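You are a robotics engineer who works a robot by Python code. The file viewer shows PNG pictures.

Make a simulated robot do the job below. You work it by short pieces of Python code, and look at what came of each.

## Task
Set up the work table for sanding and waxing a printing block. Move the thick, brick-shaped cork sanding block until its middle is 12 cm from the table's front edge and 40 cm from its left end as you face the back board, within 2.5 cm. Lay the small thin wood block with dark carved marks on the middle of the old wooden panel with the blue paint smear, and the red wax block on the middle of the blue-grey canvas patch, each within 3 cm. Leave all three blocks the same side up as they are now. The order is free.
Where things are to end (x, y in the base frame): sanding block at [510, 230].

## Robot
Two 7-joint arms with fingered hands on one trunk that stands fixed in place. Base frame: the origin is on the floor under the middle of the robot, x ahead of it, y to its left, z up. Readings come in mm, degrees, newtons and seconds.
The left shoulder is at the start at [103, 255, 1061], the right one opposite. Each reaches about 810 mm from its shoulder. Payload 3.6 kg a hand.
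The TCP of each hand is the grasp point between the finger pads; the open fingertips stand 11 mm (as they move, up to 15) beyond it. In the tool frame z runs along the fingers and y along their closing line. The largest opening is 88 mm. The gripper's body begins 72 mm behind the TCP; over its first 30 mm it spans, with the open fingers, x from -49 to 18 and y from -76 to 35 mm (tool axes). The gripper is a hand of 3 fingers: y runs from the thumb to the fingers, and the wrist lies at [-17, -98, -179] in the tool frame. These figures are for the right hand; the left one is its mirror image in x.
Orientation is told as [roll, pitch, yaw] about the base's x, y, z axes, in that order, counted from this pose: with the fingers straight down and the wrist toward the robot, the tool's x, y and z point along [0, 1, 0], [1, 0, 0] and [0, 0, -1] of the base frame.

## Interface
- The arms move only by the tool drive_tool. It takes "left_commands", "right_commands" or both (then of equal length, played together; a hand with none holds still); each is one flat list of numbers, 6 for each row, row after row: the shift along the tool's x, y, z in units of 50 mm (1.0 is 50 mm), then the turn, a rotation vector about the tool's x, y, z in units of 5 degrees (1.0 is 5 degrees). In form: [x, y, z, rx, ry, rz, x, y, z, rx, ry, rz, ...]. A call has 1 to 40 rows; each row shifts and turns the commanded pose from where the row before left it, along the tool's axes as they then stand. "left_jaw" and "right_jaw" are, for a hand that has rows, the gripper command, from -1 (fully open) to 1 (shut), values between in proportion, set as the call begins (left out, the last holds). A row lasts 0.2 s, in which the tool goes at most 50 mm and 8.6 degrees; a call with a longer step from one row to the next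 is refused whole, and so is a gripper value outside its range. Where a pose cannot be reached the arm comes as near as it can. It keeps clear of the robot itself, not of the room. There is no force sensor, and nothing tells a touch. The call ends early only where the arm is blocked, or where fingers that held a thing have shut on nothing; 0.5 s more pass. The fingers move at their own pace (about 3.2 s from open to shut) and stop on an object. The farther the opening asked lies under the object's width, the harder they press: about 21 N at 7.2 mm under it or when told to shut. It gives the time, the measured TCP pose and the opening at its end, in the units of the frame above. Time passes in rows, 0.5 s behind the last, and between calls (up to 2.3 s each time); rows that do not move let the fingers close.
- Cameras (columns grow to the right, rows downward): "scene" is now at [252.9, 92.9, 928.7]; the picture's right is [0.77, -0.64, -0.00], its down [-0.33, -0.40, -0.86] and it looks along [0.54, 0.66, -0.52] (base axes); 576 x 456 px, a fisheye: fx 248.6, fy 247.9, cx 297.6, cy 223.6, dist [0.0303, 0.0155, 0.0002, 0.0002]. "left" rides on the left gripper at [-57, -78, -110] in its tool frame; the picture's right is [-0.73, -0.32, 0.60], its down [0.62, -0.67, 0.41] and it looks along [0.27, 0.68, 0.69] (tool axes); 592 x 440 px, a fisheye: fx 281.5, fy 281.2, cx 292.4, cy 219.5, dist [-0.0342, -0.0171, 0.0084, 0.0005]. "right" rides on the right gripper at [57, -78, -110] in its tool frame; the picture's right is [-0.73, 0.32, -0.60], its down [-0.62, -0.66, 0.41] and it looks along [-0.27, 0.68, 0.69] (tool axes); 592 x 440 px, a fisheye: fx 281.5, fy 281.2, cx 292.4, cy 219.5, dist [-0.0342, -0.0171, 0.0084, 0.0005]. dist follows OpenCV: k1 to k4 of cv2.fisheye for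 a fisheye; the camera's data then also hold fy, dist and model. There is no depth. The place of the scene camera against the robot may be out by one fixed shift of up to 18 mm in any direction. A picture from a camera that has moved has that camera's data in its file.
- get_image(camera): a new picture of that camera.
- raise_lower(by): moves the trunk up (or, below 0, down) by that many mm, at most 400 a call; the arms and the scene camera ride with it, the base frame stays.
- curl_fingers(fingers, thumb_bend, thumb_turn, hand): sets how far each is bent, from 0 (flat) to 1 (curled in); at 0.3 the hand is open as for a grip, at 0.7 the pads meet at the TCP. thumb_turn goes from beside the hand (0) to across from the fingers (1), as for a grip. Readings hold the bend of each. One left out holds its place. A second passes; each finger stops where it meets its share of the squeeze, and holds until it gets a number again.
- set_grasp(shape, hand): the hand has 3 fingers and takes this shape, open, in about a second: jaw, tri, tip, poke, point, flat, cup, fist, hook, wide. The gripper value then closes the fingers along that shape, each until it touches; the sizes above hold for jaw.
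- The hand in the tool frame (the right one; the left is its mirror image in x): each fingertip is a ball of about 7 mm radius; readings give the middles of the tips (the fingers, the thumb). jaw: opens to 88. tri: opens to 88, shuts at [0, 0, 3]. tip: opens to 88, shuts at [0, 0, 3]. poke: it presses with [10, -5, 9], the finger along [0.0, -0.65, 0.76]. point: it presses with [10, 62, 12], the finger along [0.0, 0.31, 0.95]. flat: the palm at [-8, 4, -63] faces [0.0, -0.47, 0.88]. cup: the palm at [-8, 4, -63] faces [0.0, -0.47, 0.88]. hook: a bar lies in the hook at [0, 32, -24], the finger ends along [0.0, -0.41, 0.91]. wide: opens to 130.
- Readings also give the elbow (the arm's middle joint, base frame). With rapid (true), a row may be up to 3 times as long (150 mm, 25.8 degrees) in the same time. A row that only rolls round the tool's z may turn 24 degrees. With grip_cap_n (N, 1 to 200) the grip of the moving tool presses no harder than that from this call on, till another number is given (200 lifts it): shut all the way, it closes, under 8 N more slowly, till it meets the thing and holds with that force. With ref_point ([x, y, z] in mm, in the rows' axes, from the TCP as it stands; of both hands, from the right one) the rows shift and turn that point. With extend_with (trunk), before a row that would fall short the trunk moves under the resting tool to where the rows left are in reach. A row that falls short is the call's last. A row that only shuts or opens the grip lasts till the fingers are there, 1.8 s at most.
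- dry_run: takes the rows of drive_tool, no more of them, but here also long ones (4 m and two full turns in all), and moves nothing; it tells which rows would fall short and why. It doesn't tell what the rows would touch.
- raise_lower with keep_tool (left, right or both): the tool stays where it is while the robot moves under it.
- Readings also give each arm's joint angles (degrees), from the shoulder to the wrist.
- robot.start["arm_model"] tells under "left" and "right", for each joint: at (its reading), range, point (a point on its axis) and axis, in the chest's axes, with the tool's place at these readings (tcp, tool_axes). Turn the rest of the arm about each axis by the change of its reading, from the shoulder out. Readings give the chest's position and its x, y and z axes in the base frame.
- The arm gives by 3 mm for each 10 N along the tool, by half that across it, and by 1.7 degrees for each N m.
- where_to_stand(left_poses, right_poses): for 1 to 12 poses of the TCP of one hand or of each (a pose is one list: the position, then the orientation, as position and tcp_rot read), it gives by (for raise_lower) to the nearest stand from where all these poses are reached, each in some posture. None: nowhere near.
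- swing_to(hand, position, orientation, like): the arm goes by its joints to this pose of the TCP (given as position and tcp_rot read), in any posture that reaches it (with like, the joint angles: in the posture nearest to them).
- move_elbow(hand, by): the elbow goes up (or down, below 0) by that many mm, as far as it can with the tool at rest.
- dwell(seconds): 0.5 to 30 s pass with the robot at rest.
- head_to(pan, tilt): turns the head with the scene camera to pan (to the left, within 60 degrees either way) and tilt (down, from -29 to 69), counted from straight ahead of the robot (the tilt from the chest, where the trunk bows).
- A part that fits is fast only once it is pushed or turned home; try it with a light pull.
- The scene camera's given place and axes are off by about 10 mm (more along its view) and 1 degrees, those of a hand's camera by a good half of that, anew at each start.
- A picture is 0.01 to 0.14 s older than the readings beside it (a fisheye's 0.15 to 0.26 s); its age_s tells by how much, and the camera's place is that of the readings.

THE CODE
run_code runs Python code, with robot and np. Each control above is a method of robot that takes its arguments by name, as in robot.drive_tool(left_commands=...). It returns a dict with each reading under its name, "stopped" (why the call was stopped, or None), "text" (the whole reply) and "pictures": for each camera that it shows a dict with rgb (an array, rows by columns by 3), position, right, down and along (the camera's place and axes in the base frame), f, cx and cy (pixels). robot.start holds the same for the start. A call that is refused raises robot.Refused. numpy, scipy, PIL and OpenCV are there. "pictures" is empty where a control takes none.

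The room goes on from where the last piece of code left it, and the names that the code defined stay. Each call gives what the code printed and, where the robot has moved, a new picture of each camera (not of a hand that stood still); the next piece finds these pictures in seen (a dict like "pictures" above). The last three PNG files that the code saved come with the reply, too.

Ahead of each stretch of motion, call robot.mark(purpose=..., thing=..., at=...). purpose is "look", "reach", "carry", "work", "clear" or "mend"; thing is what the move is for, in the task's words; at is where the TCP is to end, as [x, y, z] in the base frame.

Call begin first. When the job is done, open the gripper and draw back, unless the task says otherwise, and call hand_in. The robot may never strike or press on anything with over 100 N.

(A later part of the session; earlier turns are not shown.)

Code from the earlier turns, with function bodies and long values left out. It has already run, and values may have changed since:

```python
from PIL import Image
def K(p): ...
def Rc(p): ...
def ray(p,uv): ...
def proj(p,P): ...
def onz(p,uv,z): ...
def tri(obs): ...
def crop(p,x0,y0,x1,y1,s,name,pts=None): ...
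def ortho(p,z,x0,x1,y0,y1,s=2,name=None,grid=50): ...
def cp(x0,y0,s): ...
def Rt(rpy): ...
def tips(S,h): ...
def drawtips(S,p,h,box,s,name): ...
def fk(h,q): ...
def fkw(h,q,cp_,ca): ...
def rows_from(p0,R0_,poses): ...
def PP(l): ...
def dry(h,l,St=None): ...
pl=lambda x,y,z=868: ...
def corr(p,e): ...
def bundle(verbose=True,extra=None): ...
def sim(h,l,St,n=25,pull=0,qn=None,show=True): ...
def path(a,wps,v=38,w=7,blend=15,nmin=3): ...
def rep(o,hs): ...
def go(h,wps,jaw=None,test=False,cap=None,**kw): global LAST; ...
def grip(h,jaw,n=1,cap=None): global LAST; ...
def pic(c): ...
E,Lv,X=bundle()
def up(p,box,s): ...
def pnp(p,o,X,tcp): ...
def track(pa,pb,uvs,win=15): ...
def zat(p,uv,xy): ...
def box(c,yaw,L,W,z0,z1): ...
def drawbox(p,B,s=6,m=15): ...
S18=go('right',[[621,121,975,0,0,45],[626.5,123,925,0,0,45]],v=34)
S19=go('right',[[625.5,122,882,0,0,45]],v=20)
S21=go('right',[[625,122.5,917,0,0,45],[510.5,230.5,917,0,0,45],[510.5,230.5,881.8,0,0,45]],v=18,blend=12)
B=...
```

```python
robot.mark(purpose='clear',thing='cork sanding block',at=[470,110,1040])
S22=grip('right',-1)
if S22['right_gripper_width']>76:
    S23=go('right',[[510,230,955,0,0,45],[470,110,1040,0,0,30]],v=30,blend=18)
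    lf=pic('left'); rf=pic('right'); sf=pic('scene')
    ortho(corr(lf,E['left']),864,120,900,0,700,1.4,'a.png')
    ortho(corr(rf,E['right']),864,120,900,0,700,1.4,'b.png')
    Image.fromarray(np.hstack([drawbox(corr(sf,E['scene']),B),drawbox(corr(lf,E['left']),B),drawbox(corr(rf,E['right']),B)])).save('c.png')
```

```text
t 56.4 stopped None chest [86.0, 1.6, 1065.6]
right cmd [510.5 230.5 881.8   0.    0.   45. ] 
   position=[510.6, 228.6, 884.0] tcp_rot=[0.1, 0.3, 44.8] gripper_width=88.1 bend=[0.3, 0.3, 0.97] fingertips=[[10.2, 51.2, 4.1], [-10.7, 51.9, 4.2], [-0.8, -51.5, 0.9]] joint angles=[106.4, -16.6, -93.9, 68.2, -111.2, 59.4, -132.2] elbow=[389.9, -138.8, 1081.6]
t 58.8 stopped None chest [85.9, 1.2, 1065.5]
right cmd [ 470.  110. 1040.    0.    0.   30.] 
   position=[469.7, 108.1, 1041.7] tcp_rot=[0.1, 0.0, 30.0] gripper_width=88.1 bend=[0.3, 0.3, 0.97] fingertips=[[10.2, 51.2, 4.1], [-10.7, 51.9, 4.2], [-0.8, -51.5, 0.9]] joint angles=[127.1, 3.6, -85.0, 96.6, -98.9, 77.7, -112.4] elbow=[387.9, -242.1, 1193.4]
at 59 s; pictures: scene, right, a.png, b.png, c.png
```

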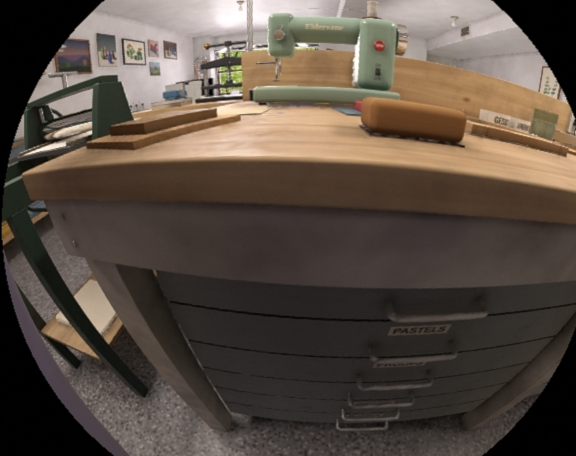

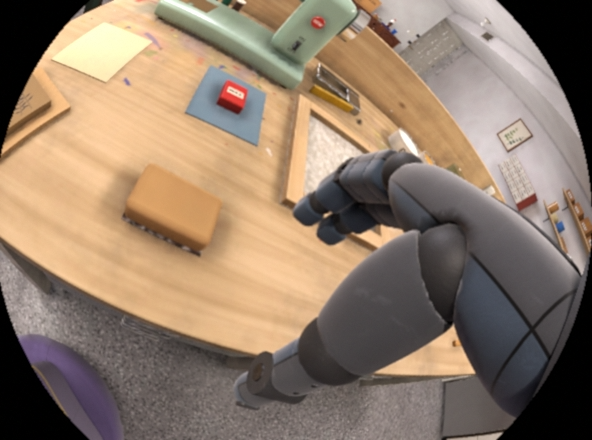

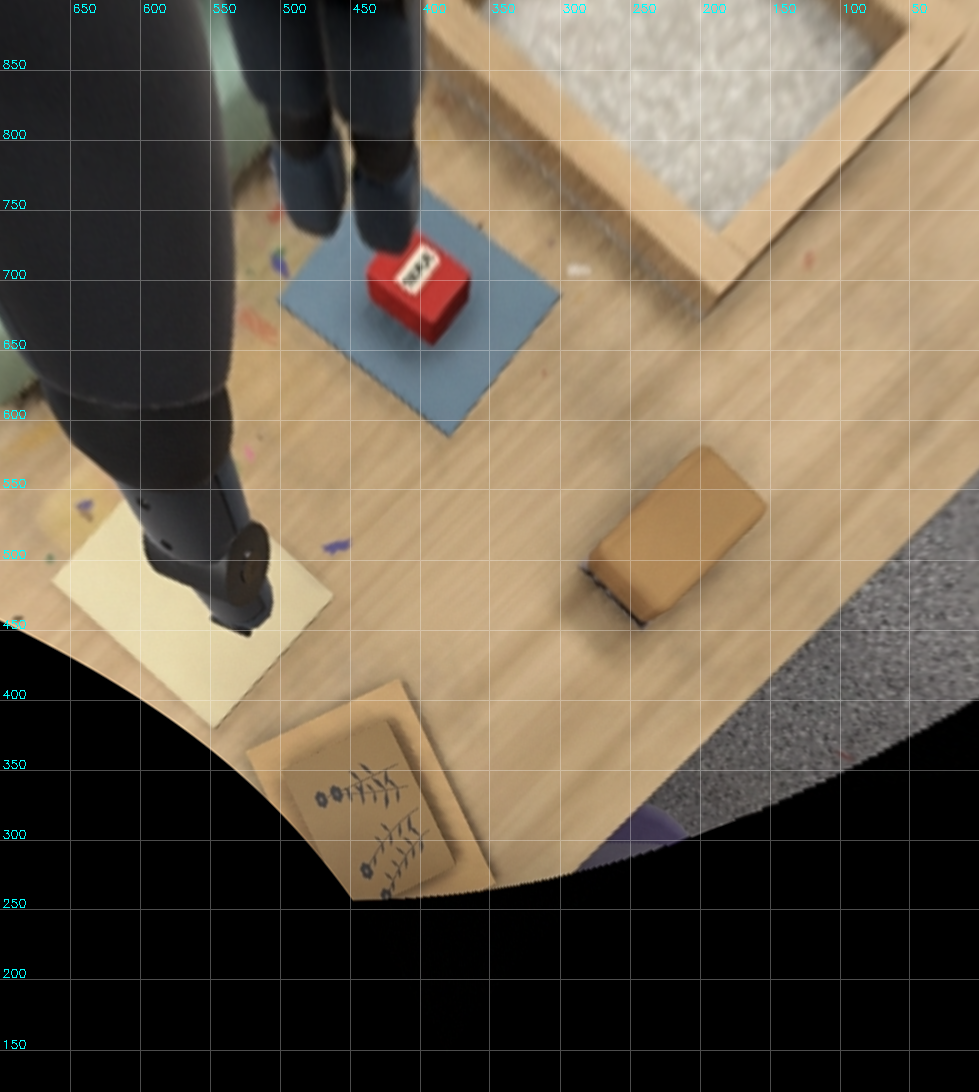

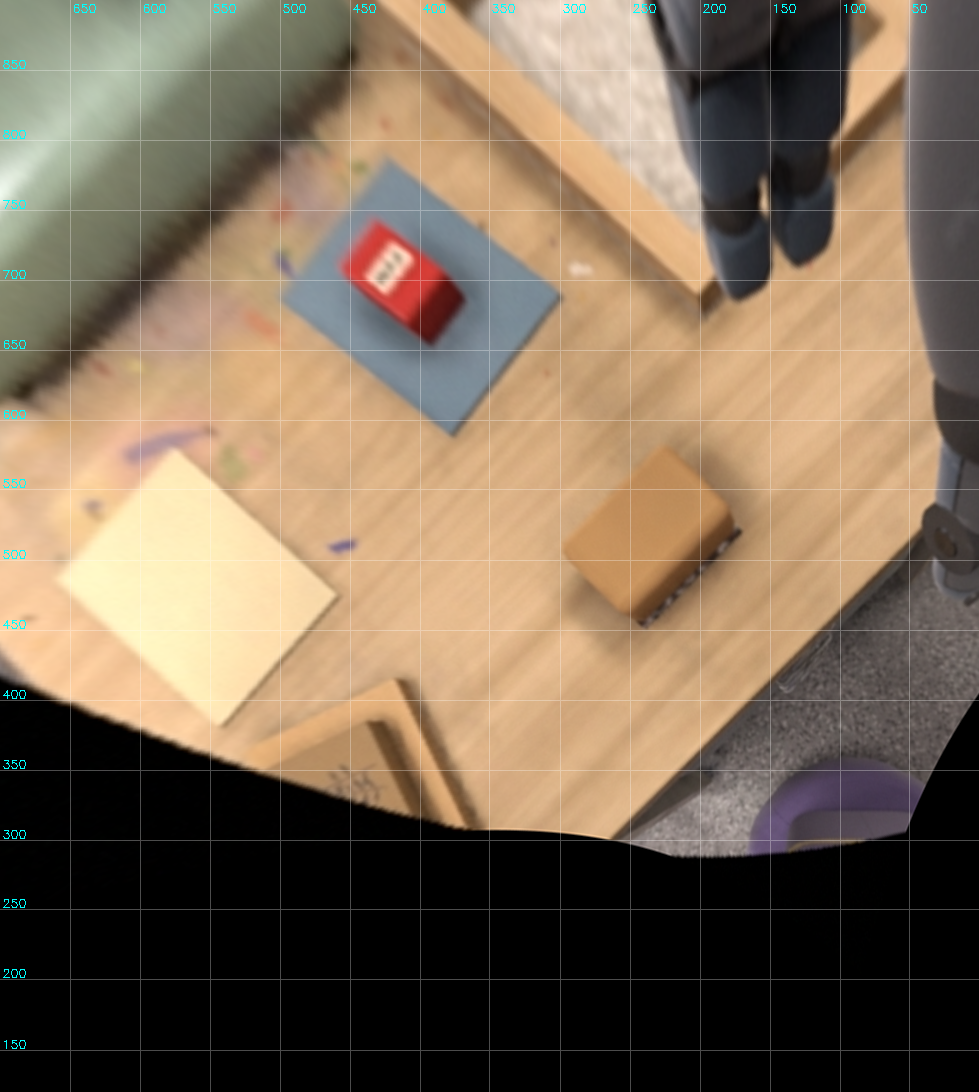

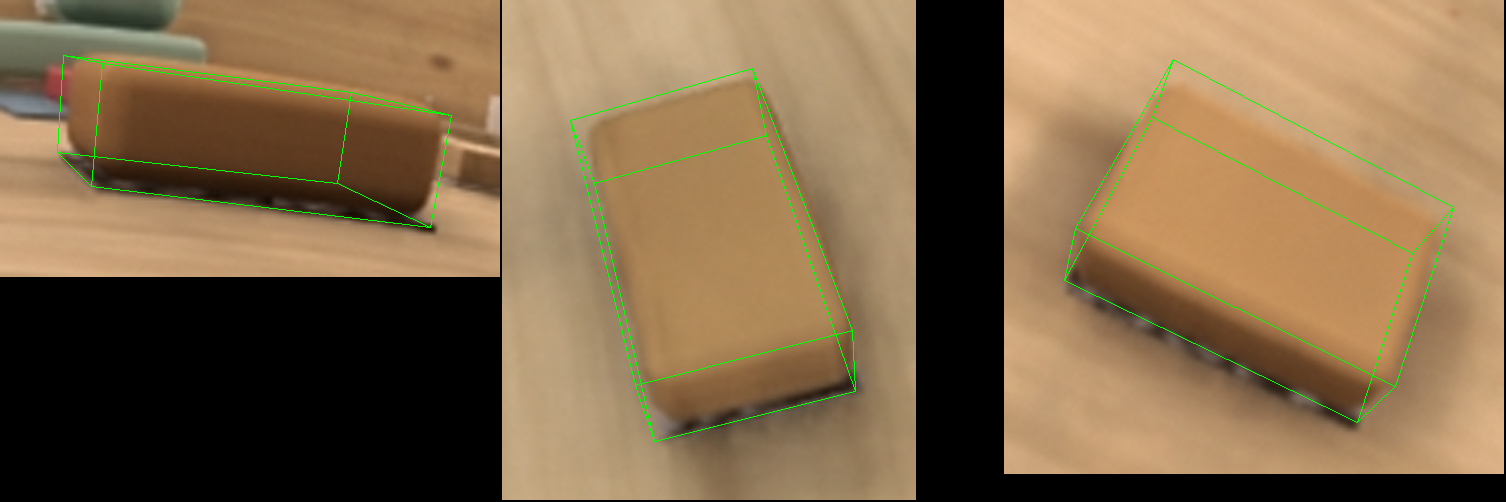

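Request:
hand_in()

```text
Handed in.
```

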